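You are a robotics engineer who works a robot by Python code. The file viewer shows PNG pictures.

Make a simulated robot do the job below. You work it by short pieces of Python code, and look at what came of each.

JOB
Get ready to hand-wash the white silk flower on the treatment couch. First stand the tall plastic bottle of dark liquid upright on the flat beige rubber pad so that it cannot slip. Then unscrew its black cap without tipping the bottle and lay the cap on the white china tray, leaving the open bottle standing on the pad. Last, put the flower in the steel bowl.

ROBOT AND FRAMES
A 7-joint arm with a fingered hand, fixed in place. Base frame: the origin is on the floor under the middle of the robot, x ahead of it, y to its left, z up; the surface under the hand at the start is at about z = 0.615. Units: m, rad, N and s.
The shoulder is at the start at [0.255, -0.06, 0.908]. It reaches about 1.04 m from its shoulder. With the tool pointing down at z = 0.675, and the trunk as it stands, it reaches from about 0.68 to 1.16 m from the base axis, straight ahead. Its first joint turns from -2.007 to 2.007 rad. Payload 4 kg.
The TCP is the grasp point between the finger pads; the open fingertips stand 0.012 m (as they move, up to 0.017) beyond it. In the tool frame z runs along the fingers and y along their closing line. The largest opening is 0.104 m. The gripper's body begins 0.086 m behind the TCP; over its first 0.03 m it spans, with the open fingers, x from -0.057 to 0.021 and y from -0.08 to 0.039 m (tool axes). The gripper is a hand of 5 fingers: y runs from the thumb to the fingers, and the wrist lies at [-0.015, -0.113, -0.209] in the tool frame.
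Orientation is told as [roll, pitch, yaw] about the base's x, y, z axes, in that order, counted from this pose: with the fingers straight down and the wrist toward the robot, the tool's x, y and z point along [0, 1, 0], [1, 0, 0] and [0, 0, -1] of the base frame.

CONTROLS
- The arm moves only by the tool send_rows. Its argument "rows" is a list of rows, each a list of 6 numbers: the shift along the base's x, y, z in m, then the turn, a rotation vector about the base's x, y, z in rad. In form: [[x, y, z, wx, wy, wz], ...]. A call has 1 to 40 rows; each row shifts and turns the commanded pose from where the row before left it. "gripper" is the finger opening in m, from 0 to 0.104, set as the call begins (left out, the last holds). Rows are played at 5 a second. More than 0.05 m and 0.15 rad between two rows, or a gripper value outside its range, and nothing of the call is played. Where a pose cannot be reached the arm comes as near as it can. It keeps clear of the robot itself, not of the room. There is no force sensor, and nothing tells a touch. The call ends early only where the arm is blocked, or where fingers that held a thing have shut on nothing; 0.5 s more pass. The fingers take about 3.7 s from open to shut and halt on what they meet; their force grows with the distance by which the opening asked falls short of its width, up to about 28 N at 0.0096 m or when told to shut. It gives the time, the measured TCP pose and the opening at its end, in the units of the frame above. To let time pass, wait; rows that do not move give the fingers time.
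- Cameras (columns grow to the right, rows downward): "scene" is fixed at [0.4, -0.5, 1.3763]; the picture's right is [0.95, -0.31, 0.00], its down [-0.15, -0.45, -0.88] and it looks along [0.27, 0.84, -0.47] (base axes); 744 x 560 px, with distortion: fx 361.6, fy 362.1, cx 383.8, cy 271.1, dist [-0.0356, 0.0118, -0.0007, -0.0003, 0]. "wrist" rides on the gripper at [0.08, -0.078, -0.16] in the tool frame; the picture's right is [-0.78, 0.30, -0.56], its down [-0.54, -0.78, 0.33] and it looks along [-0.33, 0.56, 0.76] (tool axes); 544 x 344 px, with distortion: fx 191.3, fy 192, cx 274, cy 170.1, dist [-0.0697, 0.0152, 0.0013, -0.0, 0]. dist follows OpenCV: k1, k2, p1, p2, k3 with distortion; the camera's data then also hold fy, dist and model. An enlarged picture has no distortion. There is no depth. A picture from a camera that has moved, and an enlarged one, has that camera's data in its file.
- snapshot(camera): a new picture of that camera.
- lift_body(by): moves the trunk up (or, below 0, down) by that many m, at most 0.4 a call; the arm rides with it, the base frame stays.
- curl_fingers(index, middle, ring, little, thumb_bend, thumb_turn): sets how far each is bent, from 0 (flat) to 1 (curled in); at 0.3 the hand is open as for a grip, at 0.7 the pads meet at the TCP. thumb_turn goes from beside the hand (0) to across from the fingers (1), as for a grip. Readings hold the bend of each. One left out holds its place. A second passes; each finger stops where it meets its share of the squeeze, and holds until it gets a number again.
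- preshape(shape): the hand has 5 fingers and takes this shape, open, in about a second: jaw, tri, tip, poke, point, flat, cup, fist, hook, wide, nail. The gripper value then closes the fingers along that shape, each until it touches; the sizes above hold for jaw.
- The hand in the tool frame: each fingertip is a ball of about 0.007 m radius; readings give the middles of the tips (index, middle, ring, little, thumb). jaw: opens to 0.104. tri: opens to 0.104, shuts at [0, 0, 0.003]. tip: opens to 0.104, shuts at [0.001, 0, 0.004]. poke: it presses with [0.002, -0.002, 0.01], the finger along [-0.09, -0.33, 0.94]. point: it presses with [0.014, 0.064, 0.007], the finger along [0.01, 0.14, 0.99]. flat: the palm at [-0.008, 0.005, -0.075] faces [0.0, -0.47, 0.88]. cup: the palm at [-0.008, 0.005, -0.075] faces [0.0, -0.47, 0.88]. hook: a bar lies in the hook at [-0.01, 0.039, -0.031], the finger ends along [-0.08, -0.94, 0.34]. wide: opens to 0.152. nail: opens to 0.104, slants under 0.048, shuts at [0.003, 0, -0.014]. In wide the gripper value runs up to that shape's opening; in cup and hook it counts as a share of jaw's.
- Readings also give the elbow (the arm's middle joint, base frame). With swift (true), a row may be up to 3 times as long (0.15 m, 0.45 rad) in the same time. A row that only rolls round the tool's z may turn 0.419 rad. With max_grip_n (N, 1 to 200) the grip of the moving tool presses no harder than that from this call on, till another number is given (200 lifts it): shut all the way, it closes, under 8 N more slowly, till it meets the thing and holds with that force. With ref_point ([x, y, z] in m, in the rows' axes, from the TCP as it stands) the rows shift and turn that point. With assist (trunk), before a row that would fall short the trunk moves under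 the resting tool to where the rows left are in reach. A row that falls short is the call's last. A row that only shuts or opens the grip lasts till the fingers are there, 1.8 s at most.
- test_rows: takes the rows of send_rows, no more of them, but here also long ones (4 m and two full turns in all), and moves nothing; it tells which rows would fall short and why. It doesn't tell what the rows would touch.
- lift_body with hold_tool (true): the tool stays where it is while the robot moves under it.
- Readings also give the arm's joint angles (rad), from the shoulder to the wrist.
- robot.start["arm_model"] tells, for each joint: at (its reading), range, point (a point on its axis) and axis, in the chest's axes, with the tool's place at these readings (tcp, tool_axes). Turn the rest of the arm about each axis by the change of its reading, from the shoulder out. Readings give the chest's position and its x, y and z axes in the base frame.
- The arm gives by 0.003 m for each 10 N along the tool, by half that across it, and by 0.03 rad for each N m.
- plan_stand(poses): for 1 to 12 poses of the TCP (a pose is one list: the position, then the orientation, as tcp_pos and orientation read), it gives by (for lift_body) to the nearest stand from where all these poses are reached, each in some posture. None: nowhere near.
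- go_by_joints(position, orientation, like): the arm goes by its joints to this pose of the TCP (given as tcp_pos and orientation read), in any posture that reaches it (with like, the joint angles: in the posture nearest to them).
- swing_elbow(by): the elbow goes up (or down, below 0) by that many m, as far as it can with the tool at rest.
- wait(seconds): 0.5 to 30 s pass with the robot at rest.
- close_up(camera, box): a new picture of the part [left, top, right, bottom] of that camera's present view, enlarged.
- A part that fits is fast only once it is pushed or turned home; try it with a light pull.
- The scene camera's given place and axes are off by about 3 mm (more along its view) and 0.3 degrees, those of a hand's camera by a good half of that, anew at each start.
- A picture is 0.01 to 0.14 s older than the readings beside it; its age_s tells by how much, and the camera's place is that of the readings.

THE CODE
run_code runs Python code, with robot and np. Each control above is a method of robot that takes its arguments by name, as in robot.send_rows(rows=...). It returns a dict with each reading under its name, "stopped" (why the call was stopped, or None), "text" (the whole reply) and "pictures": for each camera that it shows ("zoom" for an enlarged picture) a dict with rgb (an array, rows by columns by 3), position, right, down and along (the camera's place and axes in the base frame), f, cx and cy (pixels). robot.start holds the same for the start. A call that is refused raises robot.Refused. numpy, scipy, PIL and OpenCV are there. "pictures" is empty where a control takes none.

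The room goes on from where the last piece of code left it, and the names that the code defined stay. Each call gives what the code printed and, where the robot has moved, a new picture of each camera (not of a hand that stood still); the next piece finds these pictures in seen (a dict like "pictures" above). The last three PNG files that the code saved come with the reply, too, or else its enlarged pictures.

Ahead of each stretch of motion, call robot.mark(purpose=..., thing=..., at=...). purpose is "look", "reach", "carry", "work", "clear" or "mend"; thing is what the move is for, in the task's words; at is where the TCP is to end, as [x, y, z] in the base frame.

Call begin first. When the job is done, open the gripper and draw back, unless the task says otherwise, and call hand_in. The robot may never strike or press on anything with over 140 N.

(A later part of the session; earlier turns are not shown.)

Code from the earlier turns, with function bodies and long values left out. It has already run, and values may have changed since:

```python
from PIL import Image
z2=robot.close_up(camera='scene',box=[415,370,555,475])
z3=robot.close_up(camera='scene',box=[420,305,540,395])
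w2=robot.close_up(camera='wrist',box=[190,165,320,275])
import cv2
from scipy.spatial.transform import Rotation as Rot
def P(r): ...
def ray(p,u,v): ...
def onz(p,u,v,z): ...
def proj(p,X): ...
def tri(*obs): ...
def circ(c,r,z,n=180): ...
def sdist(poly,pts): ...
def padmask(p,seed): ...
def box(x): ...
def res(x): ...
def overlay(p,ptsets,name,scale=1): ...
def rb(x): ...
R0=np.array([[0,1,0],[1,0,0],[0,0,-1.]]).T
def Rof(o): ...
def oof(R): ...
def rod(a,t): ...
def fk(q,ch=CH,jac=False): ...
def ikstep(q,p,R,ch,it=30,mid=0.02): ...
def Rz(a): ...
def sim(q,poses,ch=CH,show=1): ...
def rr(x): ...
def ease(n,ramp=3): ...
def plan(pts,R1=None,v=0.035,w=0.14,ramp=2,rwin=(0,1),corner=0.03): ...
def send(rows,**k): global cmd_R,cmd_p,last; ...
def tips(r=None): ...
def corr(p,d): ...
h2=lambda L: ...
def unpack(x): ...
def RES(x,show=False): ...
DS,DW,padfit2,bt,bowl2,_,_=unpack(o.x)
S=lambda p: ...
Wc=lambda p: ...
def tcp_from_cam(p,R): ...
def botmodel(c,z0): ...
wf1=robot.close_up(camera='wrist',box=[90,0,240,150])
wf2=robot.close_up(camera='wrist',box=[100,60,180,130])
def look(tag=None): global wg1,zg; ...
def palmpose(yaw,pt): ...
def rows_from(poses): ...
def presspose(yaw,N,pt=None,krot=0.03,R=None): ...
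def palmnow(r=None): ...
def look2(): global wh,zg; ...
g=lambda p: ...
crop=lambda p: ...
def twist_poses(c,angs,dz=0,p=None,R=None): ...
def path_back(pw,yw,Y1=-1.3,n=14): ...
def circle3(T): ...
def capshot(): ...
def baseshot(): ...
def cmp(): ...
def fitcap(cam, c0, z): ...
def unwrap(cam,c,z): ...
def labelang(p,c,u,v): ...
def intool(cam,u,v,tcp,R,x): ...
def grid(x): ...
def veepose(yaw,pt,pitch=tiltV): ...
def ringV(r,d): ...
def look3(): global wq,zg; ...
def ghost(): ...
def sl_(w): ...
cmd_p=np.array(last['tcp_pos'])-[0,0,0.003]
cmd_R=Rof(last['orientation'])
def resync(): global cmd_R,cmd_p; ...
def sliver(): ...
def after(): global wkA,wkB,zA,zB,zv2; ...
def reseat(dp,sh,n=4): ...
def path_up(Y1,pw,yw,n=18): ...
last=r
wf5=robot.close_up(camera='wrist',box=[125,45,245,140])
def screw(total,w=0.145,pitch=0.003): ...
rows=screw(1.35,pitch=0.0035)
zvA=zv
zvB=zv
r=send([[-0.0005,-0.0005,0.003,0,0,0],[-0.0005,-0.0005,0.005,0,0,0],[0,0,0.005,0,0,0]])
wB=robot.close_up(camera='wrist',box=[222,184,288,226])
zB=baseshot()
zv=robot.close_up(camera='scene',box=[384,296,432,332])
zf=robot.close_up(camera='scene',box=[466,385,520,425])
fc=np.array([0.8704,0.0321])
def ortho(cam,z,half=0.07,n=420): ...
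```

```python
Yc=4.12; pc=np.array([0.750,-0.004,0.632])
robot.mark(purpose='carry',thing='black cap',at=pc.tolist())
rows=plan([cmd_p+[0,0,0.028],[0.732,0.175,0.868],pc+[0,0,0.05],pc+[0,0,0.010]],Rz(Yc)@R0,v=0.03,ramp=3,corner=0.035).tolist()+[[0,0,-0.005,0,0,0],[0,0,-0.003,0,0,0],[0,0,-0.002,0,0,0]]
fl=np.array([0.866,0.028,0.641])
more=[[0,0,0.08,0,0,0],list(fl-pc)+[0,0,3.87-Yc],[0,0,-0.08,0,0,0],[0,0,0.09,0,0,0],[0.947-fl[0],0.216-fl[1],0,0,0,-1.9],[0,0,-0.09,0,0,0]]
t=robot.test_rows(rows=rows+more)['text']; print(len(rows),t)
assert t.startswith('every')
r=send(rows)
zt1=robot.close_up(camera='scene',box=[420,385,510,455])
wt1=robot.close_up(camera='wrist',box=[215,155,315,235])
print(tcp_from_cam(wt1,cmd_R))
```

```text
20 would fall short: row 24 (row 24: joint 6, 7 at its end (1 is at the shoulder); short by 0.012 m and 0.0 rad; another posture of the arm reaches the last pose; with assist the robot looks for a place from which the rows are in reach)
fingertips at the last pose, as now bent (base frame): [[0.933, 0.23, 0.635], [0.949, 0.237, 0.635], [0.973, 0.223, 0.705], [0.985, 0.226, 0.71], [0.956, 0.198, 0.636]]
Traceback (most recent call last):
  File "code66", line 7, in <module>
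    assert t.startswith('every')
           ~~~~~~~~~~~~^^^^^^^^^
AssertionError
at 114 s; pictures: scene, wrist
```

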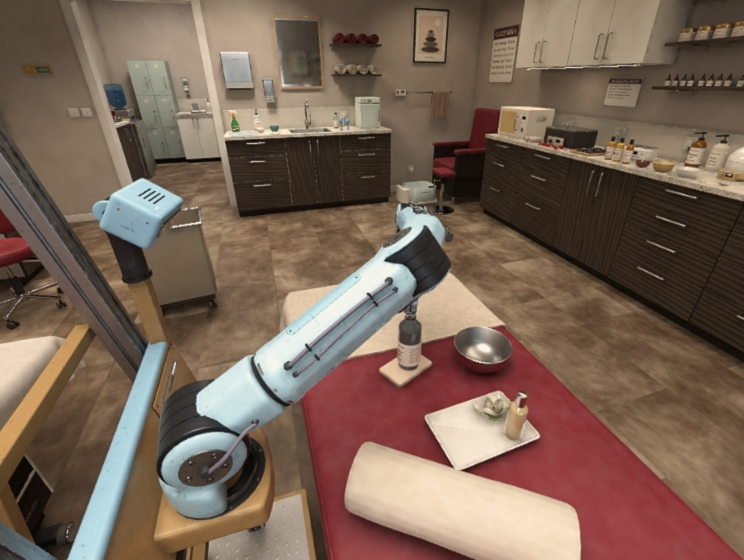

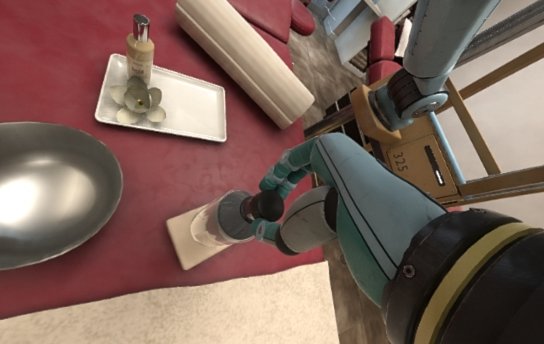

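```python
def poses_of(rows):
    p,R=cmd_p.copy(),cmd_R.copy(); out=[]
    for x in np.array(rows):
        p=p+x[:3]; R=Rot.from_rotvec(x[3:]).as_matrix()@R; out.append((p,R))
    return out
Yc=4.02; pc=np.array([0.745,0.0,0.632])
rows=plan([cmd_p+[0,0,0.028],[0.732,0.175,0.868],pc+[0,0,0.05],pc+[0,0,0.010]],Rz(Yc)@R0,v=0.03,ramp=3,corner=0.035,rwin=(0,0.6)).tolist()+[[0,0,-0.005,0,0,0],[0,0,-0.003,0,0,0],[0,0,-0.002,0,0,0]]
more=[[0,0,0.065,0,0,0],list(fl-pc)+[0,0,3.8-Yc],[0,0,-0.065,0,0,0],[0,0,0.05,0,0,0],[0.01,0.03,0.04,0,0,-0.3],[0.937-fl[0],0.186-fl[1],0,0,0,-1.5],[0,0,-0.09,0,0,0]]
t=robot.test_rows(rows=rows+more)['text']; print(len(rows),t)
sim(np.array(last['joint angles']),poses_of(rows+more),show=2)
if t.startswith('every'):
    robot.mark(purpose='carry',thing='black cap',at=pc.tolist())
    r=send(rows)
    zt1=robot.close_up(camera='scene',box=[420,385,510,455])
    wt1=robot.close_up(camera='wrist',box=[215,155,315,235])
    print(tcp_from_cam(wt1,cmd_R))
```

```text
20 every row is in reach
fingertips at the last pose, as now bent (base frame): [[0.932, 0.23, 0.635], [0.948, 0.237, 0.635], [0.972, 0.224, 0.705], [0.984, 0.227, 0.71], [0.956, 0.198, 0.636]]
0 [0.727 0.259 0.848] [-0.    0.   -2.04] [-0.12  1.04  1.17  1.33 -0.83  2.   -2.96] elb [0.62 0.02 1.11] wr [0.76 0.37 1.06] 0.0 0.0
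2 [0.728 0.237 0.868] [-0.    0.   -2.07] [-0.07  0.98  1.16  1.35 -0.79  2.   -2.97] elb [0.61 0.   1.13] wr [0.77 0.34 1.08] 0.0 0.0
4 [0.732 0.181 0.863] [-0.    0.   -2.13] [ 0.07  0.96  1.19  1.47 -0.78  1.96 -2.95] elb [ 0.61 -0.05  1.14] wr [0.78 0.29 1.07] 0.0 0.0
6 [0.735 0.138 0.828] [ 0.    0.   -2.18] [ 0.18  0.99  1.21  1.57 -0.82  1.9  -2.91] elb [ 0.62 -0.09  1.13] wr [0.79 0.24 1.04] 0.0 0.0
8 [0.738 0.099 0.788] [-0.    0.   -2.24] [ 0.26  1.05  1.2   1.64 -0.86  1.84 -2.87] elb [ 0.63 -0.12  1.11] wr [0.8 0.2 1. ] 0.0 0.0
10 [0.74  0.061 0.747] [-0.    0.   -2.26] [ 0.34  1.1   1.19  1.7  -0.94  1.79 -2.86] elb [ 0.63 -0.15  1.09] wr [0.8  0.16 0.96] 0.0 0.0
12 [0.743 0.022 0.706] [-0.    0.   -2.26] [ 0.41  1.16  1.17  1.75 -1.02  1.76 -2.88] elb [ 0.63 -0.18  1.06] wr [0.8  0.12 0.92] 0.0 0.0
14 [0.745 0.    0.663] [-0.    0.   -2.26] [ 0.44  1.23  1.13  1.76 -1.1   1.72 -2.88] elb [ 0.64 -0.2   1.03] wr [0.81 0.1  0.87] 0.0 0.0
16 [ 0.745 -0.     0.642] [-0.    0.   -2.26] [ 0.44  1.27  1.11  1.75 -1.14  1.71 -2.87] elb [ 0.64 -0.2   1.02] wr [0.81 0.1  0.85] 0.0 0.0
18 [ 0.745 -0.     0.634] [-0.    0.   -2.26] [ 0.43  1.28  1.11  1.75 -1.15  1.7  -2.87] elb [ 0.64 -0.2   1.01] wr [0.81 0.1  0.84] 0.0 0.0
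20 [ 0.745 -0.     0.697] [-0.    0.   -2.26] [ 0.46  1.19  1.18  1.76 -1.07  1.77 -2.89] elb [ 0.63 -0.21  1.05] wr [0.81 0.1  0.91] 0.0 0.0
22 [0.866 0.028 0.641] [ 0.   -0.   -2.48] [ 0.23  1.38  1.07  1.16 -1.08  1.85 -3.  ] elb [ 0.67 -0.12  0.97] wr [0.95 0.11 0.85] 0.0 0.0
24 [0.876 0.058 0.731] [ 0.    0.   -2.78] [ 0.18  1.29  1.09  0.99 -0.85  1.96 -2.79] elb [ 0.67 -0.1   1.01] wr [0.98 0.11 0.94] 0.0 0.0
26 [0.947 0.216 0.641] [0. 0. 2.] [ 0.07  1.48  1.08  0.74 -0.47  1.27 -1.6 ] elb [ 0.68 -0.06  0.93] wr [1.01 0.12 0.85] 0.0 0.0
t: 119.2
tcp_pos: [0.7449, 0.0011, 0.6317]
orientation: [-0.001, -0.003, -2.258]
finger_gap: 0.0237
shape: tri
bend: [0.61, 0.62, 1.0, 1.0, 0.6, 1.0]
fingertips: [[0.0094, 0.019, 0.0041], [-0.0083, 0.0178, 0.0041], [-0.0247, -0.0041, -0.066], [-0.037, -0.0065, -0.0708], [0.0002, -0.0217, 0.0025]]
joint angles: [0.351, 1.159, 0.944, 1.749, -1.038, 1.562, -2.941]
elbow: [0.6387, -0.1656, 1.055]
joints allow a turn about the tool's z of: [6.283, -0.175]
trunk travel left (down, up): [-0.442, 0.468]
chest position: [0.2566, -0.0005, 0.9051]
chest axes: [[1.0, 0.0, -0.0012], [0.0, 1.0, 0.0002], [0.0012, -0.0002, 1.0]]
STOPPED None cmd [ 0.745 -0.     0.632] [-0.      0.     -2.2632] err [-0.0001  0.0011 -0.0003]
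[0.7454 0.0032 0.6319]
at 119 s; pictures: scene, wrist, 291_zoom.png, 292_zoom.png
```

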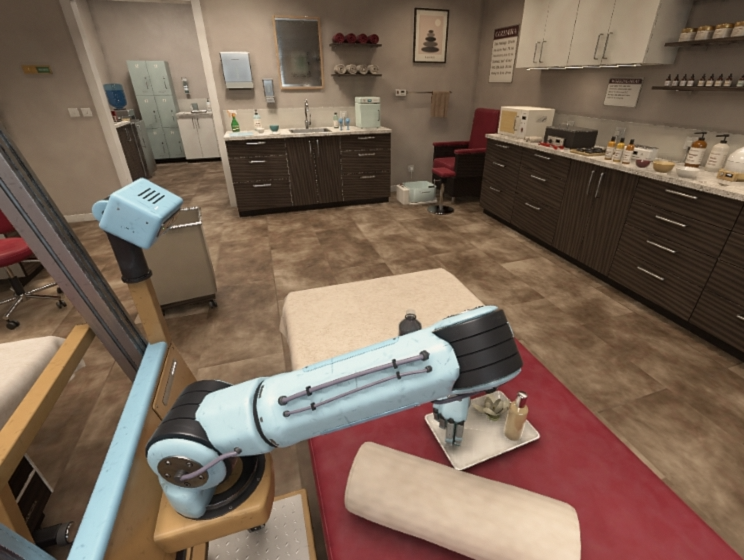

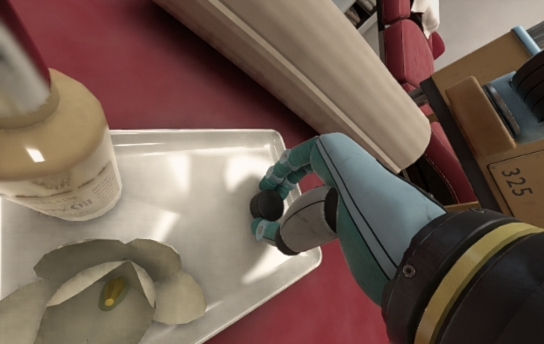

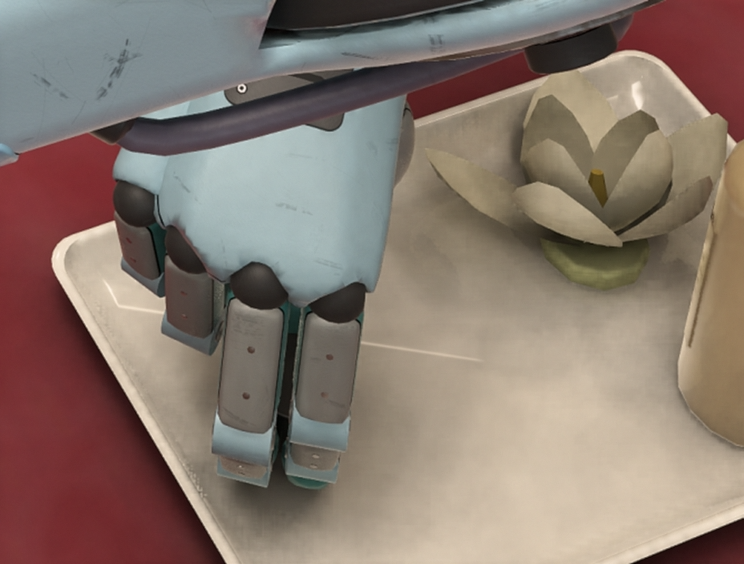

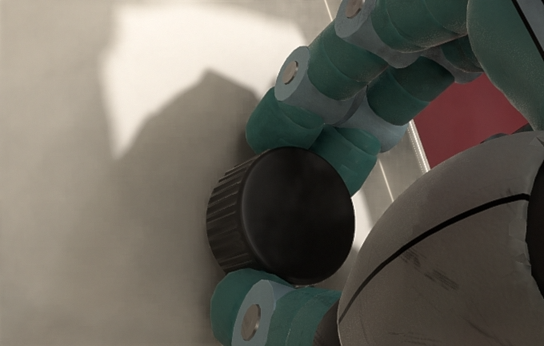

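```python
wf6=dict(seen['wrist'])
robot.mark(purpose='clear',thing='black cap',at=[0.745,0.0,0.70])
r=send([[0]*6]*3+[[0,0,0.002,0,0,0],[0,0,0.008,0,0,0],[0,0,0.016,0,0,0],[0,0,0.02,0,0,0],[0.002,0.001,0.014,0,0,0],[0.004,0.002,0.008,0,0,0]],gripper=0.075)
zt2=robot.close_up(camera='scene',box=[415,370,555,475])
wf7=robot.snapshot(camera='wrist')['pictures']['wrist']
Image.fromarray(np.vstack([np.hstack([ortho(c,z) for c in (S(zf),Wc(wf6),Wc(wf7))]) for z in (0.647,0.658)])).save('a.png')
overlay(zt2,[],'b.png')
```

```text
t: 122.9
tcp_pos: [0.7513, 0.0041, 0.6982]
orientation: [-0.001, -0.004, -2.258]
finger_gap: 0.0765
shape: tri
bend: [0.41, 0.41, 0.95, 0.96, 0.41, 0.99]
fingertips: [[0.0079, 0.045, 0.0037], [-0.0095, 0.0446, 0.0037], [-0.0251, -0.007, -0.0557], [-0.0355, -0.0076, -0.062], [-0.0002, -0.0464, 0.003]]
joint angles: [0.372, 1.063, 1.011, 1.737, -0.962, 1.644, -2.988]
elbow: [0.62, -0.1673, 1.094]
joints allow a turn about the tool's z of: [6.283, -0.175]
trunk travel left (down, up): [-0.442, 0.468]
chest position: [0.2563, -0.0003, 0.9054]
chest axes: [[1.0, 0.0, -0.0013], [0.0, 1.0, 0.0002], [0.0013, -0.0002, 1.0]]
STOPPED None cmd [0.751 0.003 0.7  ] [-0.      0.     -2.2632] err [ 0.0003  0.0011 -0.0018]
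at 123 s; pictures: scene, wrist, a.png, b.png
```

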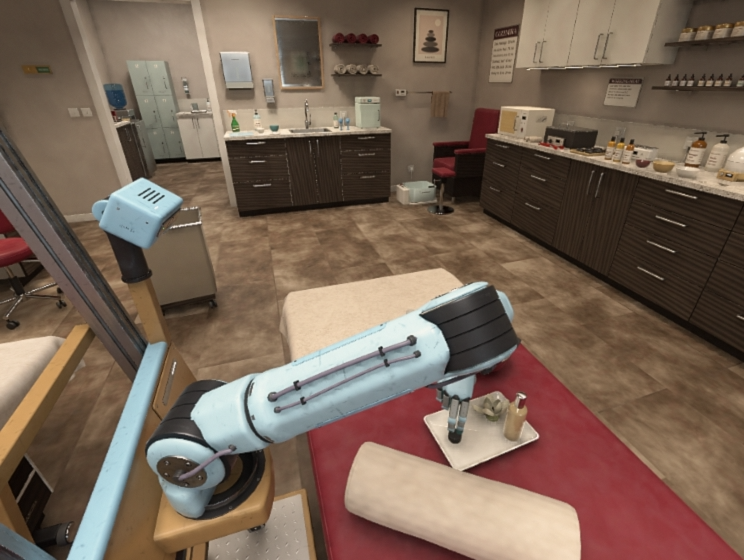

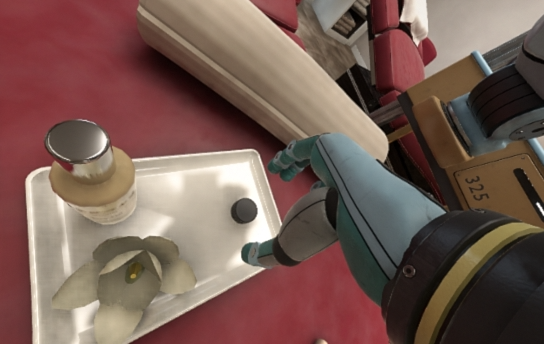

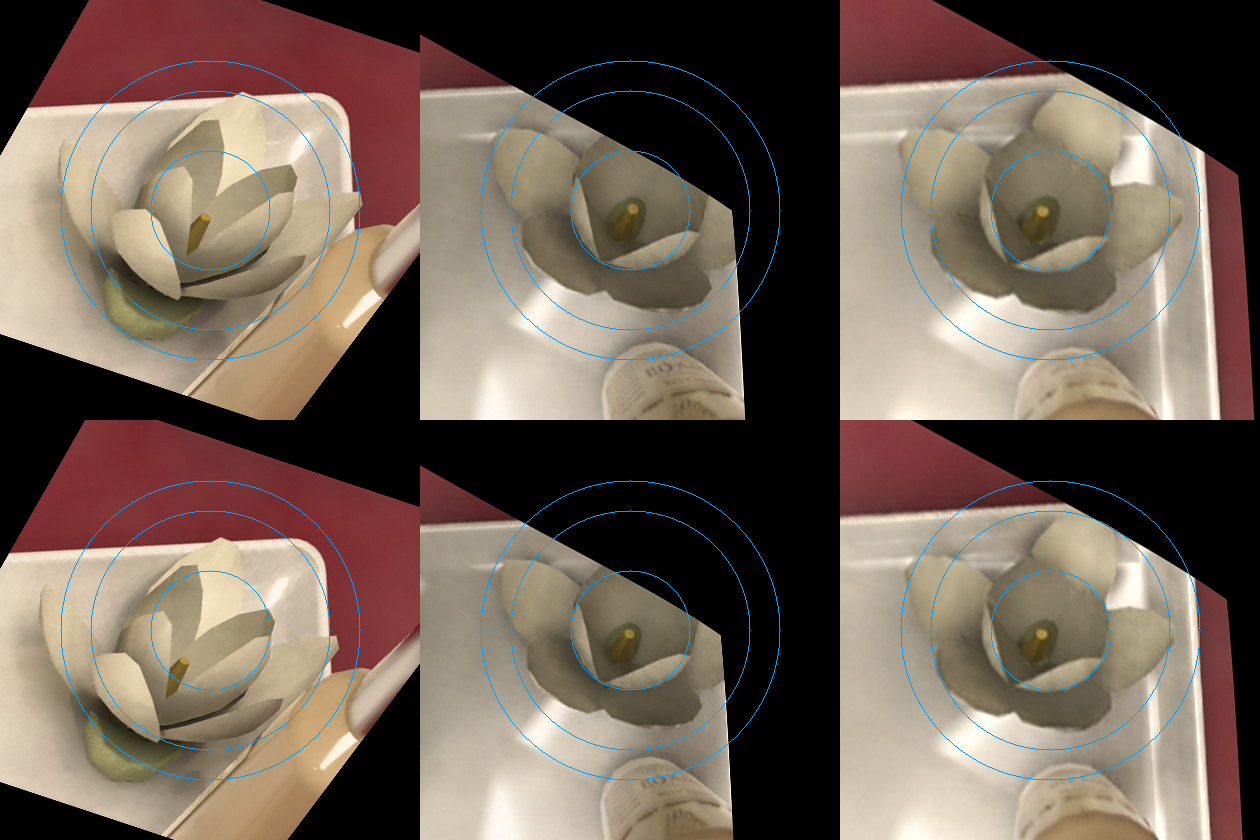

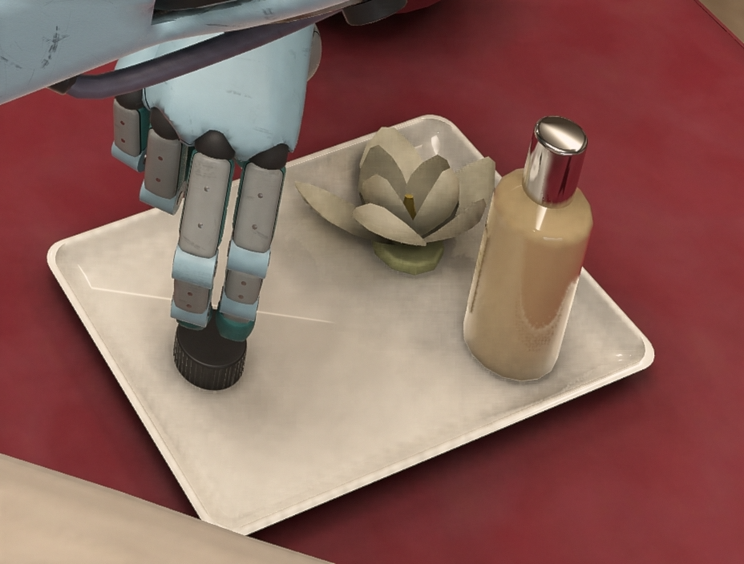

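```python
Yf=3.75; fl=np.array([0.8655,0.0298,0.6455])
rows=plan([fl+[0,0,0.060],fl],Rz(Yf)@R0,v=0.02,ramp=3,corner=0.018,rwin=(0,0.6))
t=robot.test_rows(rows=rows.tolist())['text']; print(len(rows),t); assert t.startswith('every')
robot.mark(purpose='reach',thing='white silk flower',at=fl.tolist())
r=send(rows,gripper=0.094)
zt3=robot.close_up(camera='scene',box=[450,365,550,440])
wt3=robot.close_up(camera='wrist',box=[190,130,360,290]); overlay(wt3,[],'a.png',2); overlay(zt3,[],'b.png')
```

```text
12 every row is in reach
fingertips at the last pose, as now bent (base frame): [[0.833, -0.001, 0.64], [0.824, 0.013, 0.64], [0.857, 0.056, 0.699], [0.852, 0.065, 0.705], [0.904, 0.057, 0.64]]
t: 125.6
tcp_pos: [0.8653, 0.0321, 0.6433]
orientation: [0.0, -0.01, -2.53]
finger_gap: 0.0958
shape: tri
bend: [0.33, 0.34, 0.95, 0.96, 0.33, 0.98]
fingertips: [[0.0072, 0.054, 0.005], [-0.009, 0.0543, 0.0035], [-0.0251, -0.007, -0.0557], [-0.0355, -0.0076, -0.062], [0.0004, -0.0552, 0.0031]]
joint angles: [0.185, 1.318, 0.939, 1.138, -0.944, 1.791, -3.014]
elbow: [0.6708, -0.1046, 0.9904]
joints allow a turn about the tool's z of: [4.189, 0.0]
trunk travel left (down, up): [-0.442, 0.468]
chest position: [0.2555, -0.0, 0.9074]
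chest axes: [[1.0, 0.0, -0.0014], [0.0, 1.0, 0.0001], [0.0014, -0.0001, 1.0]]
STOPPED None cmd [0.8655 0.0298 0.6455] [ 0.      0.     -2.5332] err [-0.0002  0.0023 -0.0022]
at 126 s; pictures: scene, wrist, a.png, b.png
```

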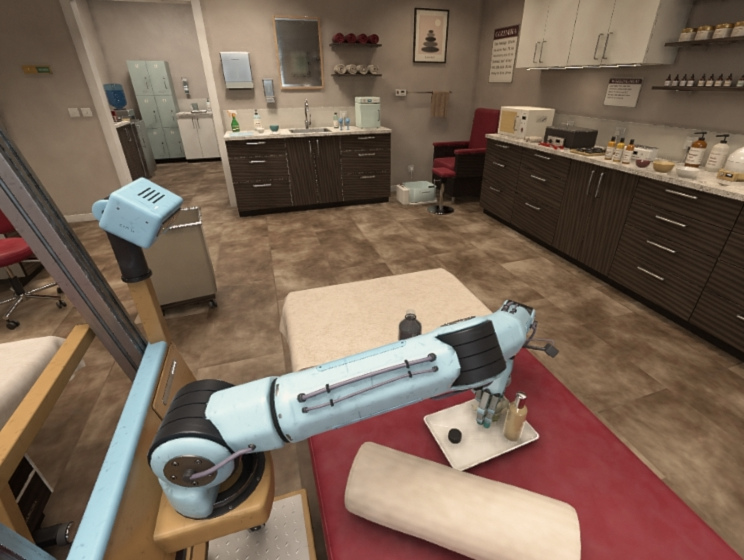

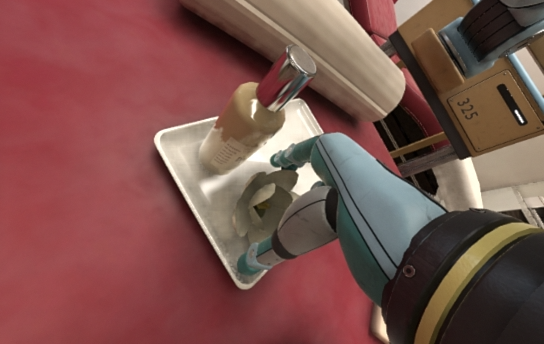

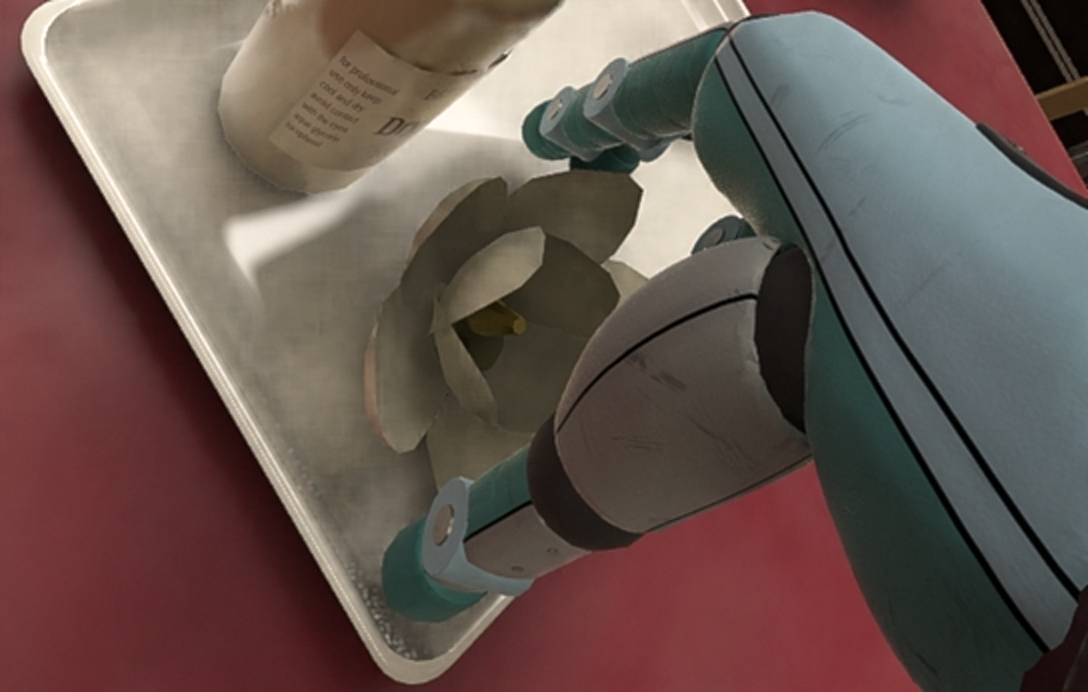

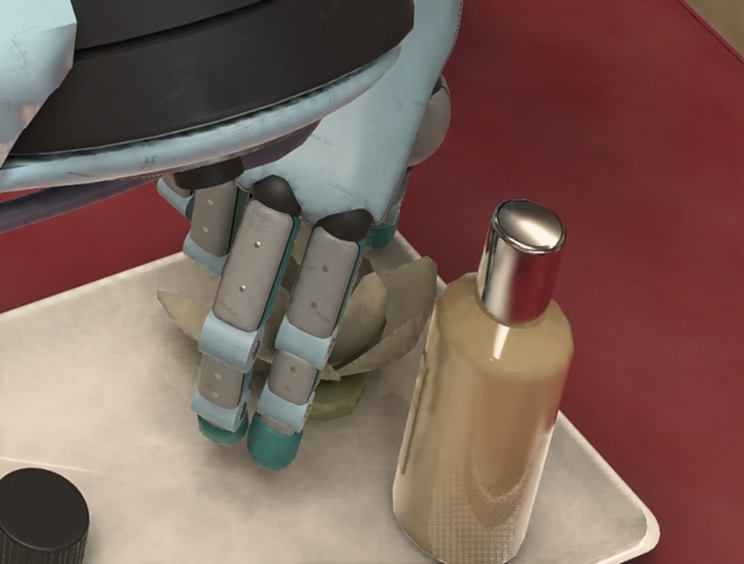

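```python
r=send([[0]*6,[0]*6],gripper=0.02,max_grip_n=4)
zt3=robot.close_up(camera='scene',box=[450,365,550,440])
wt3=robot.close_up(camera='wrist',box=[190,130,360,290]); overlay(wt3,[],'a.png',2); overlay(zt3,[],'b.png')
```

```text
t: 127.6
tcp_pos: [0.8653, 0.0319, 0.6433]
orientation: [0.0, -0.01, -2.53]
finger_gap: 0.0409
shape: tri
bend: [0.56, 0.55, 0.99, 1.0, 0.52, 1.0]
fingertips: [[0.009, 0.0267, 0.0044], [-0.0074, 0.026, 0.004], [-0.025, -0.0066, -0.0603], [-0.0364, -0.0065, -0.0677], [-0.0001, -0.0311, 0.0026]]
joint angles: [0.185, 1.318, 0.939, 1.138, -0.944, 1.791, -3.012]
elbow: [0.6708, -0.1046, 0.9904]
joints allow a turn about the tool's z of: [4.189, 0.0]
trunk travel left (down, up): [-0.442, 0.468]
chest position: [0.2555, -0.0, 0.9074]
chest axes: [[1.0, 0.0, -0.0014], [0.0, 1.0, 0.0001], [0.0014, -0.0001, 1.0]]
STOPPED None cmd [0.8655 0.0298 0.6455] [ 0.      0.     -2.5332] err [-0.0002  0.0021 -0.0022]
at 128 s; pictures: scene, wrist, a.png, b.png
```

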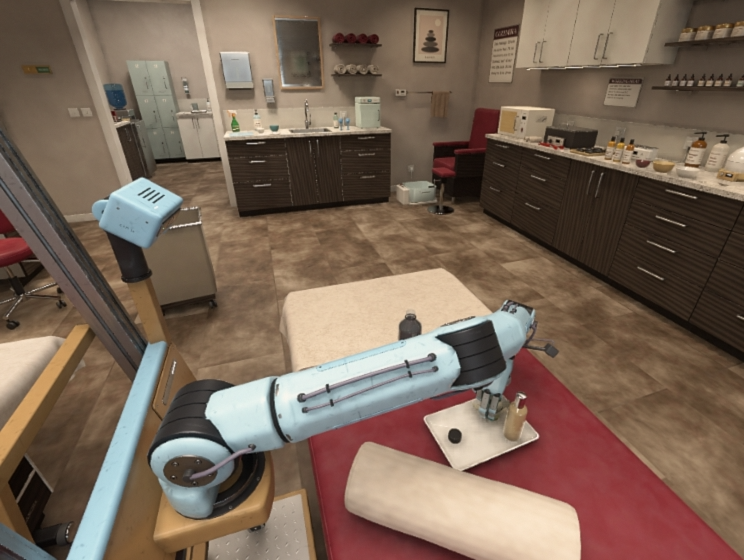

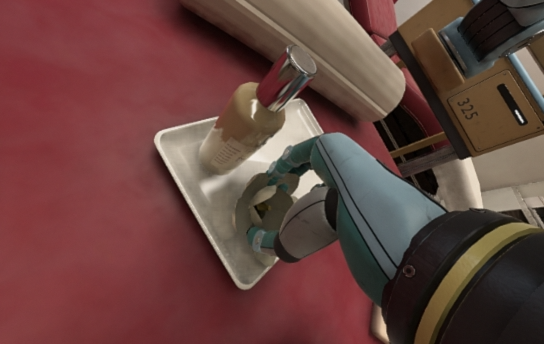

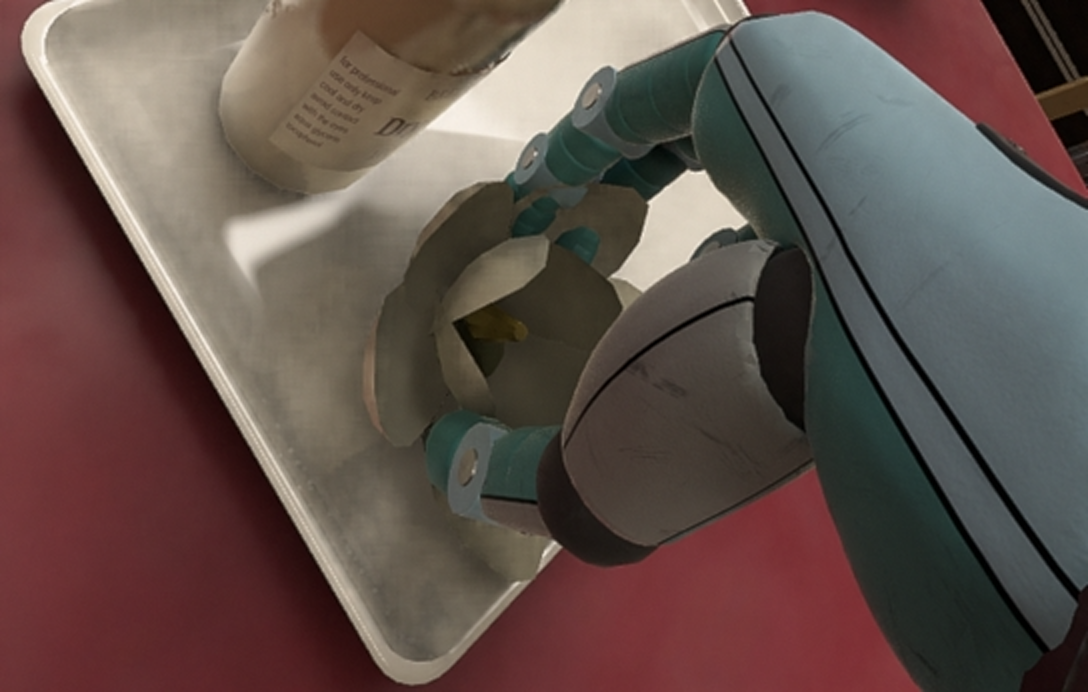

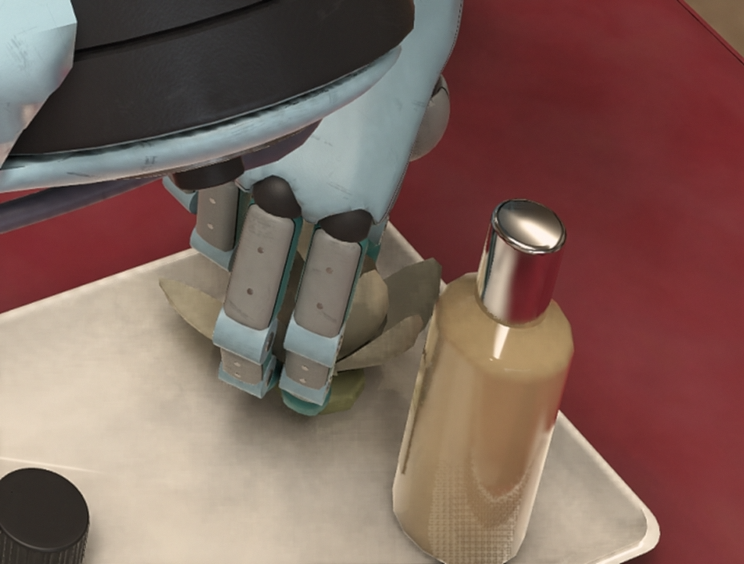

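```python
bw=np.array([bowl2[0],bowl2[1]-0.001,0.646])
robot.mark(purpose='carry',thing='white silk flower',at=bw.tolist())
rows=plan([cmd_p+[0.002,0.006,0.045]],[0,0,-0.04],v=0.014,ramp=2)
t=robot.test_rows(rows=rows.tolist())['text']; assert t.startswith('every'),t
r=send(rows)
for Yb in (2.7,2.5,2.3,2.1):
    rows=plan([[0.885,0.08,0.738],bw+[0,0,0.092],bw],Rz(Yb)@R0,v=0.022,ramp=3,corner=0.025,rwin=(0.05,0.75))
    print(Yb,len(rows),robot.test_rows(rows=rows.tolist())['text'].split('\n')[0])
zt3=robot.close_up(camera='scene',box=[450,365,550,440])
wt3=robot.close_up(camera='wrist',box=[190,130,360,290]); overlay(wt3,[],'a.png',2); overlay(zt3,[],'b.png')
```

```text
t: 129.6
tcp_pos: [0.8677, 0.0364, 0.6882]
orientation: [0.001, -0.007, -2.567]
finger_gap: 0.0388
shape: tri
bend: [0.56, 0.57, 1.0, 1.0, 0.52, 1.0]
fingertips: [[0.0079, 0.024, 0.0033], [-0.008, 0.025, 0.0042], [-0.0248, -0.0062, -0.0622], [-0.0369, -0.007, -0.068], [0.0003, -0.0301, 0.0029]]
joint angles: [0.18, 1.26, 0.953, 1.121, -0.89, 1.843, -2.991]
elbow: [0.6659, -0.0992, 1.0153]
joints allow a turn about the tool's z of: [4.014, -0.175]
trunk travel left (down, up): [-0.442, 0.468]
chest position: [0.2555, -0.0, 0.9074]
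chest axes: [[1.0, 0.0, -0.0014], [0.0, 1.0, 0.0001], [0.0014, -0.0001, 1.0]]
STOPPED None cmd [0.8675 0.0358 0.6905] [ 0.      0.     -2.5732] err [ 0.0002  0.0006 -0.0023]
2.7 17 would fall short: row 8, 9, 10, 11 (row 8: joint 6 at its end (1 is at the shoulder); short by 0.011 m and 0.052 rad; no clear posture reaches the last pose from here; it does with the tool turned by [0.175, -0.489, 0.0] rad about the base axes; with assist the robot looks for a place from which the rows are in reach)
2.5 17 would fall short: row 9, 10, 11 (row 9: joint 6 at its end (1 is at the shoulder); short by 0.021 m and 0.122 rad; the last pose is in reach with the trunk moved by -0.15 m; with assist the robot looks for a place from which the rows are in reach)
2.3 18 would fall short: row 10, 11 (row 10: joint 6 at its end (1 is at the shoulder); short by 0.006 m and 0.035 rad; the last pose is in reach with the trunk moved by -0.05 m; with assist the robot looks for a place from which the rows are in reach)
2.1 20 every row is in reach
at 130 s; pictures: scene, wrist, a.png, b.png
```

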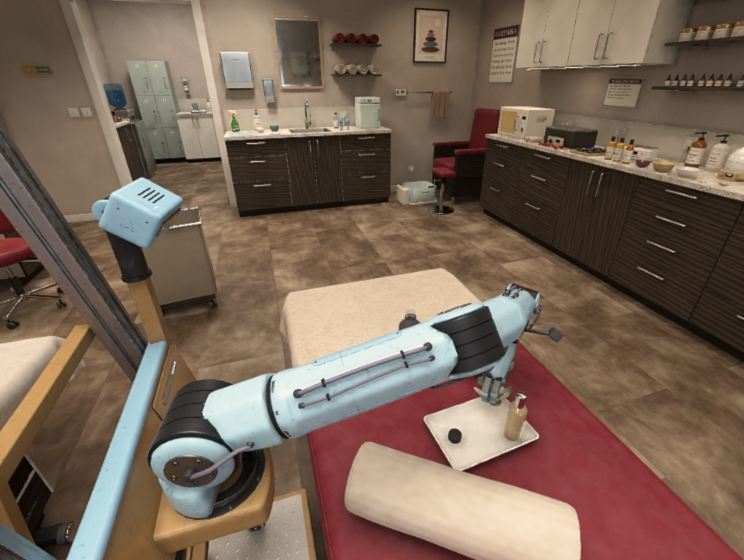

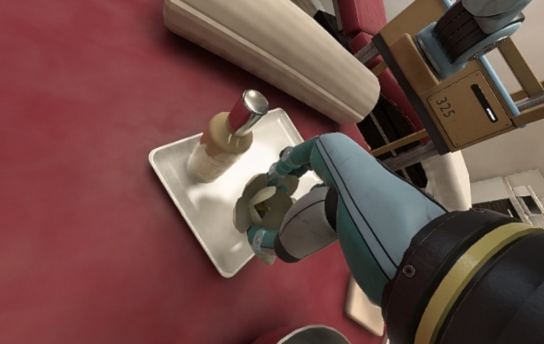

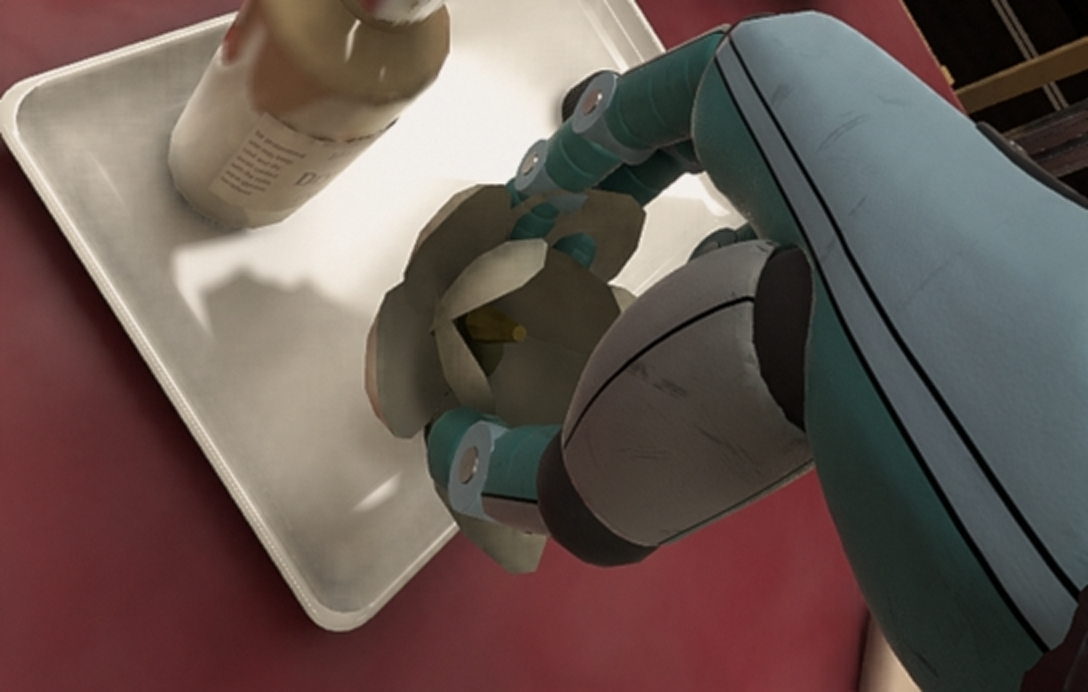

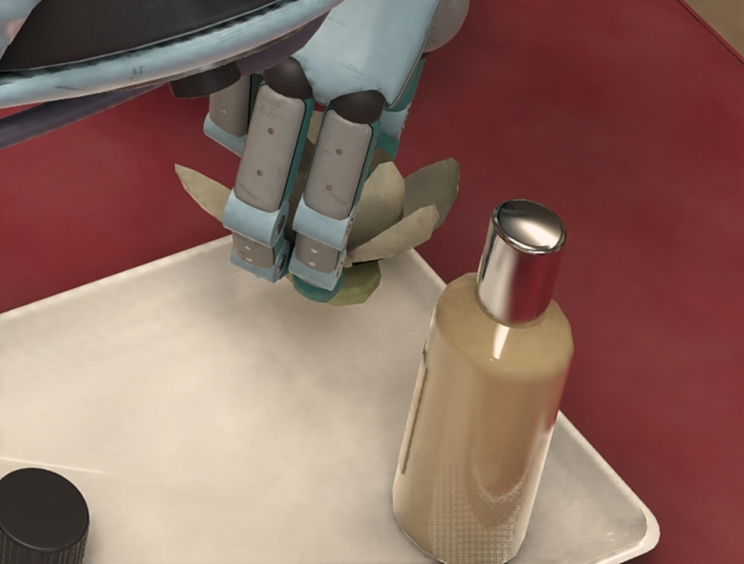

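```python
rows=plan([[0.885,0.08,0.738],bw+[0,0,0.092],bw+[0,0,0.005]],Rz(2.0)@R0,v=0.022,ramp=3,corner=0.025,rwin=(0.05,0.75)).tolist()+[[0,0,-0.003,0,0,0],[0,0,-0.002,0,0,0]]
t=robot.test_rows(rows=rows+[[0,0,0.1,0,0,0],[-0.02,-0.03,0.1,0,0,-0.3]])['text']; print(len(rows),t); assert t.startswith('every')
r=send(rows)
zt3=robot.close_up(camera='scene',box=[430,305,540,390])
wt3=robot.close_up(camera='wrist',box=[190,130,360,290]); overlay(wt3,[],'a.png',2); overlay(zt3,[],'b.png')
```

```text
23 every row is in reach
fingertips at the last pose, as now bent (base frame): [[0.916, 0.209, 0.84], [0.932, 0.211, 0.84], [0.953, 0.183, 0.906], [0.965, 0.184, 0.912], [0.931, 0.157, 0.841]]
t: 134.5
tcp_pos: [0.9476, 0.2169, 0.6431]
orientation: [-0.002, -0.006, 2.0]
finger_gap: 0.0375
shape: tri
bend: [0.58, 0.58, 1.0, 1.0, 0.54, 1.0]
fingertips: [[0.0079, 0.0229, 0.0028], [-0.0086, 0.0228, 0.0034], [-0.0248, -0.0062, -0.0622], [-0.0369, -0.007, -0.068], [-0.0003, -0.0277, 0.003]]
joint angles: [0.059, 1.447, 0.991, 0.747, -0.365, 1.258, -1.632]
elbow: [0.6812, -0.0545, 0.9391]
joints allow a turn about the tool's z of: [3.665, -0.175]
trunk travel left (down, up): [-0.442, 0.468]
chest position: [0.2555, 0.0008, 0.9091]
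chest axes: [[1.0, 0.0, -0.0014], [0.0, 1.0, 0.0], [0.0014, 0.0, 1.0]]
STOPPED None cmd [0.9468 0.2153 0.646 ] [-0.  0.  2.] err [ 0.0008  0.0016 -0.0029]
at 135 s; pictures: scene, wrist, a.png, b.png
```

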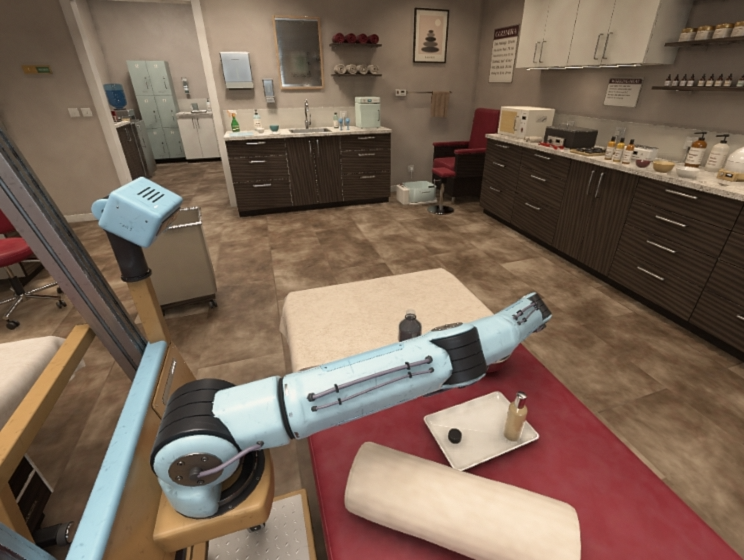

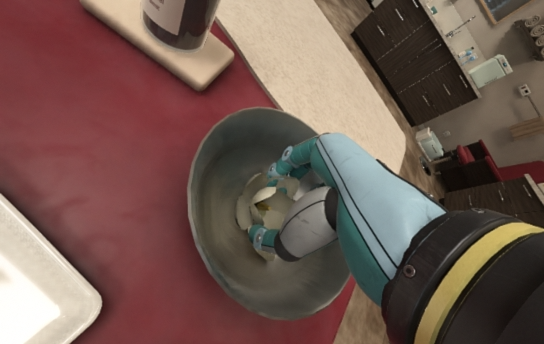

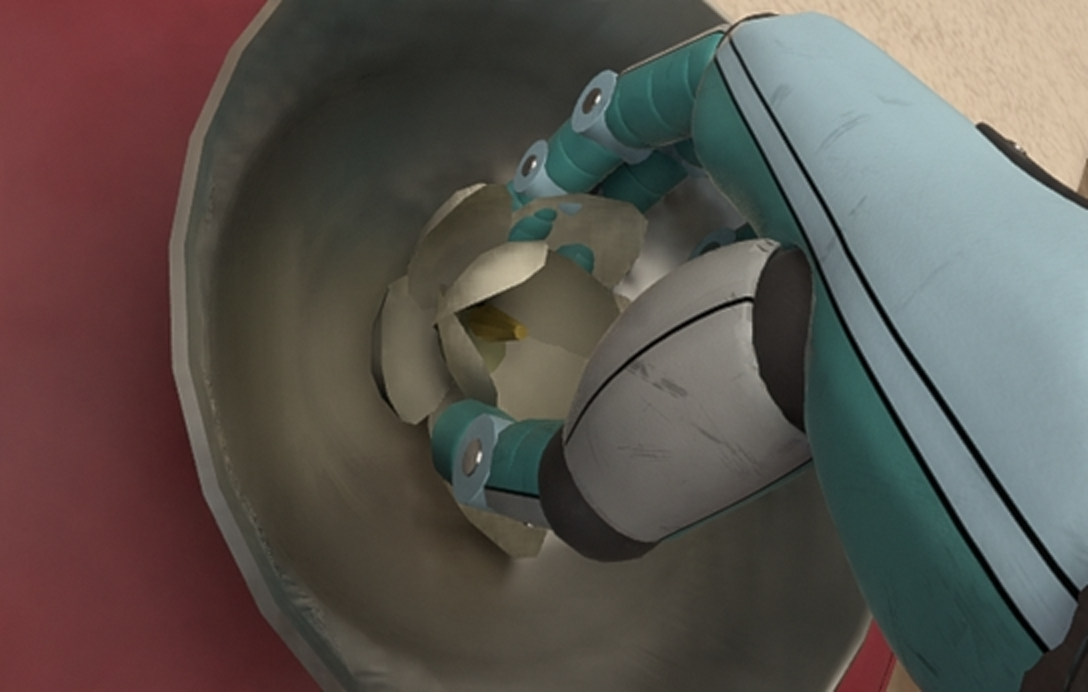

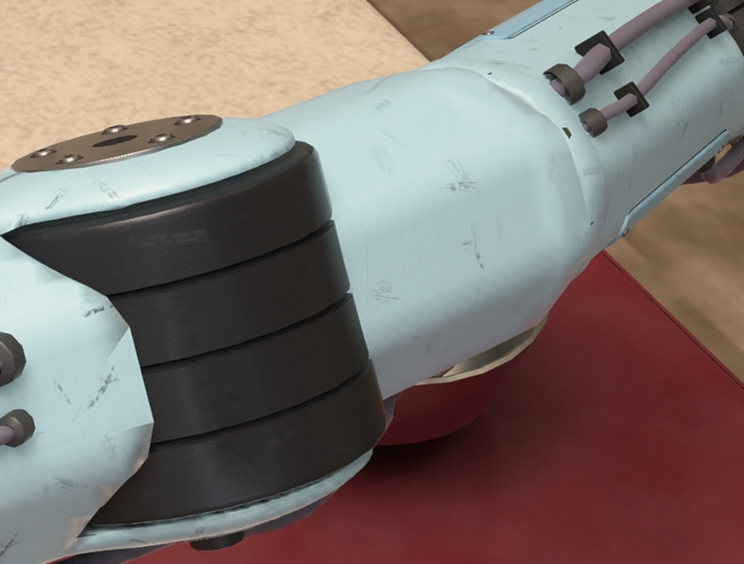

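```python
end=np.array([0.905,0.17,0.90])
robot.mark(purpose='clear',thing='white silk flower',at=end.tolist())
rows=plan([cmd_p+[0,0,0.11],end],[0,0,-0.4],v=0.028,ramp=3,corner=0.03,rwin=(0.35,1))
t=robot.test_rows(rows=rows.tolist())['text']; print(t); assert t.startswith('every')
r=send([[0]*6],gripper=0.082)
r=send(rows)
za_=robot.close_up(camera='scene',box=[360,290,560,475])
wa_=robot.close_up(camera='wrist',box=[150,190,310,320])
wb_=robot.close_up(camera='wrist',box=[60,0,300,200])
```

```text
every row is in reach
fingertips at the last pose, as now bent (base frame): [[0.897, 0.194, 0.895], [0.914, 0.194, 0.895], [0.93, 0.166, 0.96], [0.942, 0.165, 0.966], [0.906, 0.143, 0.895]]
t: 136.5
tcp_pos: [0.9475, 0.2168, 0.6433]
orientation: [-0.002, -0.006, 2.0]
finger_gap: 0.0805
shape: tri
bend: [0.39, 0.39, 0.95, 0.97, 0.39, 0.99]
fingertips: [[0.009, 0.0486, 0.0039], [-0.0089, 0.0476, 0.0041], [-0.0251, -0.0072, -0.056], [-0.0356, -0.0069, -0.0623], [-0.0004, -0.0484, 0.0028]]
joint angles: [0.059, 1.447, 0.991, 0.747, -0.365, 1.258, -1.632]
elbow: [0.6803, -0.0516, 0.9416]
joints allow a turn about the tool's z of: [3.665, -0.175]
trunk travel left (down, up): [-0.442, 0.468]
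chest position: [0.2555, 0.0008, 0.9091]
chest axes: [[1.0, 0.0, -0.0014], [0.0, 1.0, 0.0], [0.0014, 0.0, 1.0]]
STOPPED None cmd [0.9468 0.2153 0.646 ] [-0.  0.  2.] err [ 0.0007  0.0015 -0.0027]
t: 139.6
tcp_pos: [0.9062, 0.1705, 0.8956]
orientation: [0.0, -0.002, 1.602]
finger_gap: 0.0805
shape: tri
bend: [0.39, 0.39, 0.95, 0.96, 0.39, 0.99]
fingertips: [[0.009, 0.0486, 0.0039], [-0.0089, 0.0476, 0.0041], [-0.0251, -0.0072, -0.056], [-0.0366, -0.0078, -0.0626], [-0.0004, -0.0484, 0.0028]]
joint angles: [0.328, 0.948, 1.059, 1.192, -0.204, 1.091, -1.162]
elbow: [0.6031, -0.1414, 1.1362]
joints allow a turn about the tool's z of: [3.491, -0.873]
trunk travel left (down, up): [-0.442, 0.468]
chest position: [0.256, -0.0011, 0.9051]
chest axes: [[1.0, 0.0, -0.0013], [0.0, 1.0, 0.0002], [0.0013, -0.0002, 1.0]]
STOPPED None cmd [0.905 0.17  0.9  ] [0.  0.  1.6] err [ 0.0012  0.0005 -0.0044]
at 140 s; pictures: scene, wrist, 324_zoom.png, 325_zoom.png, 326_zoom.png
```

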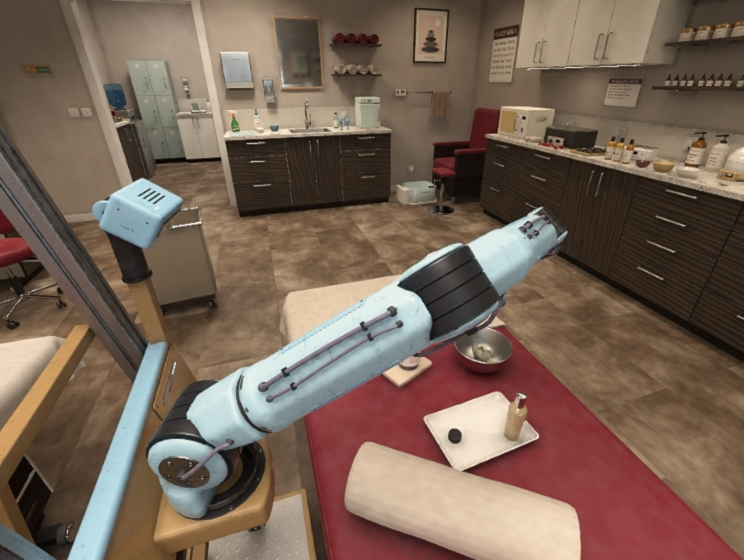

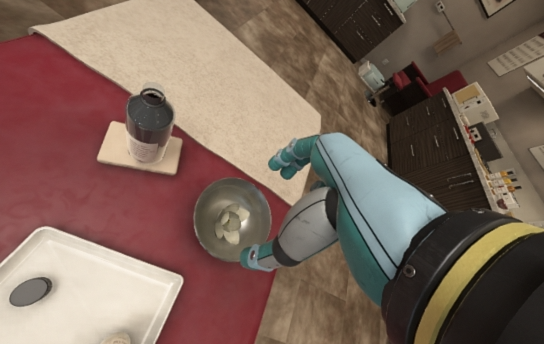

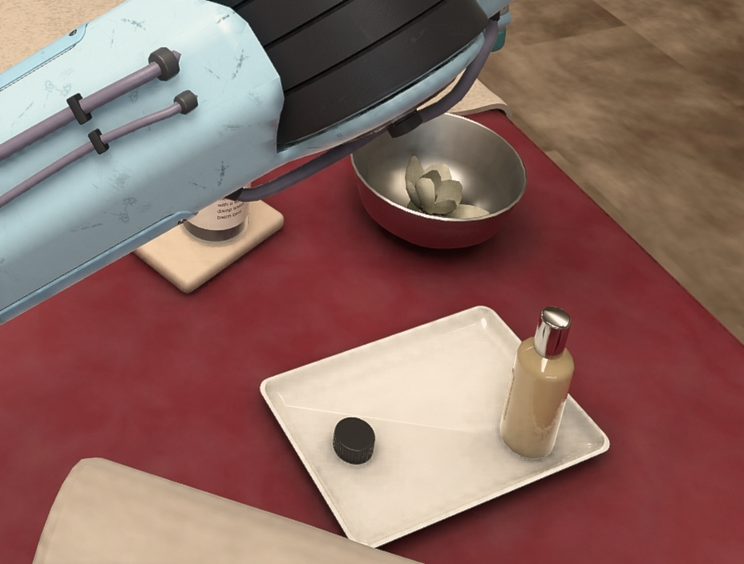

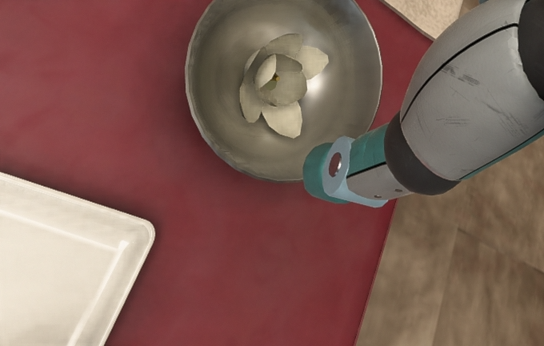

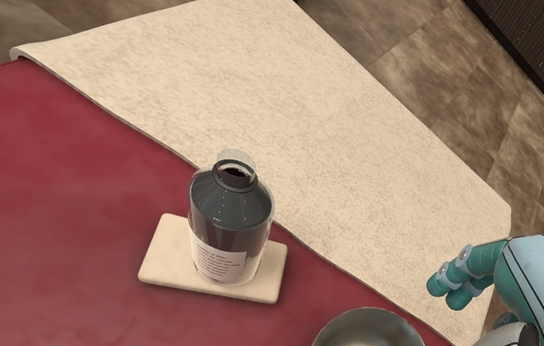

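Request:
hand_in()

```text
Handed in.
```

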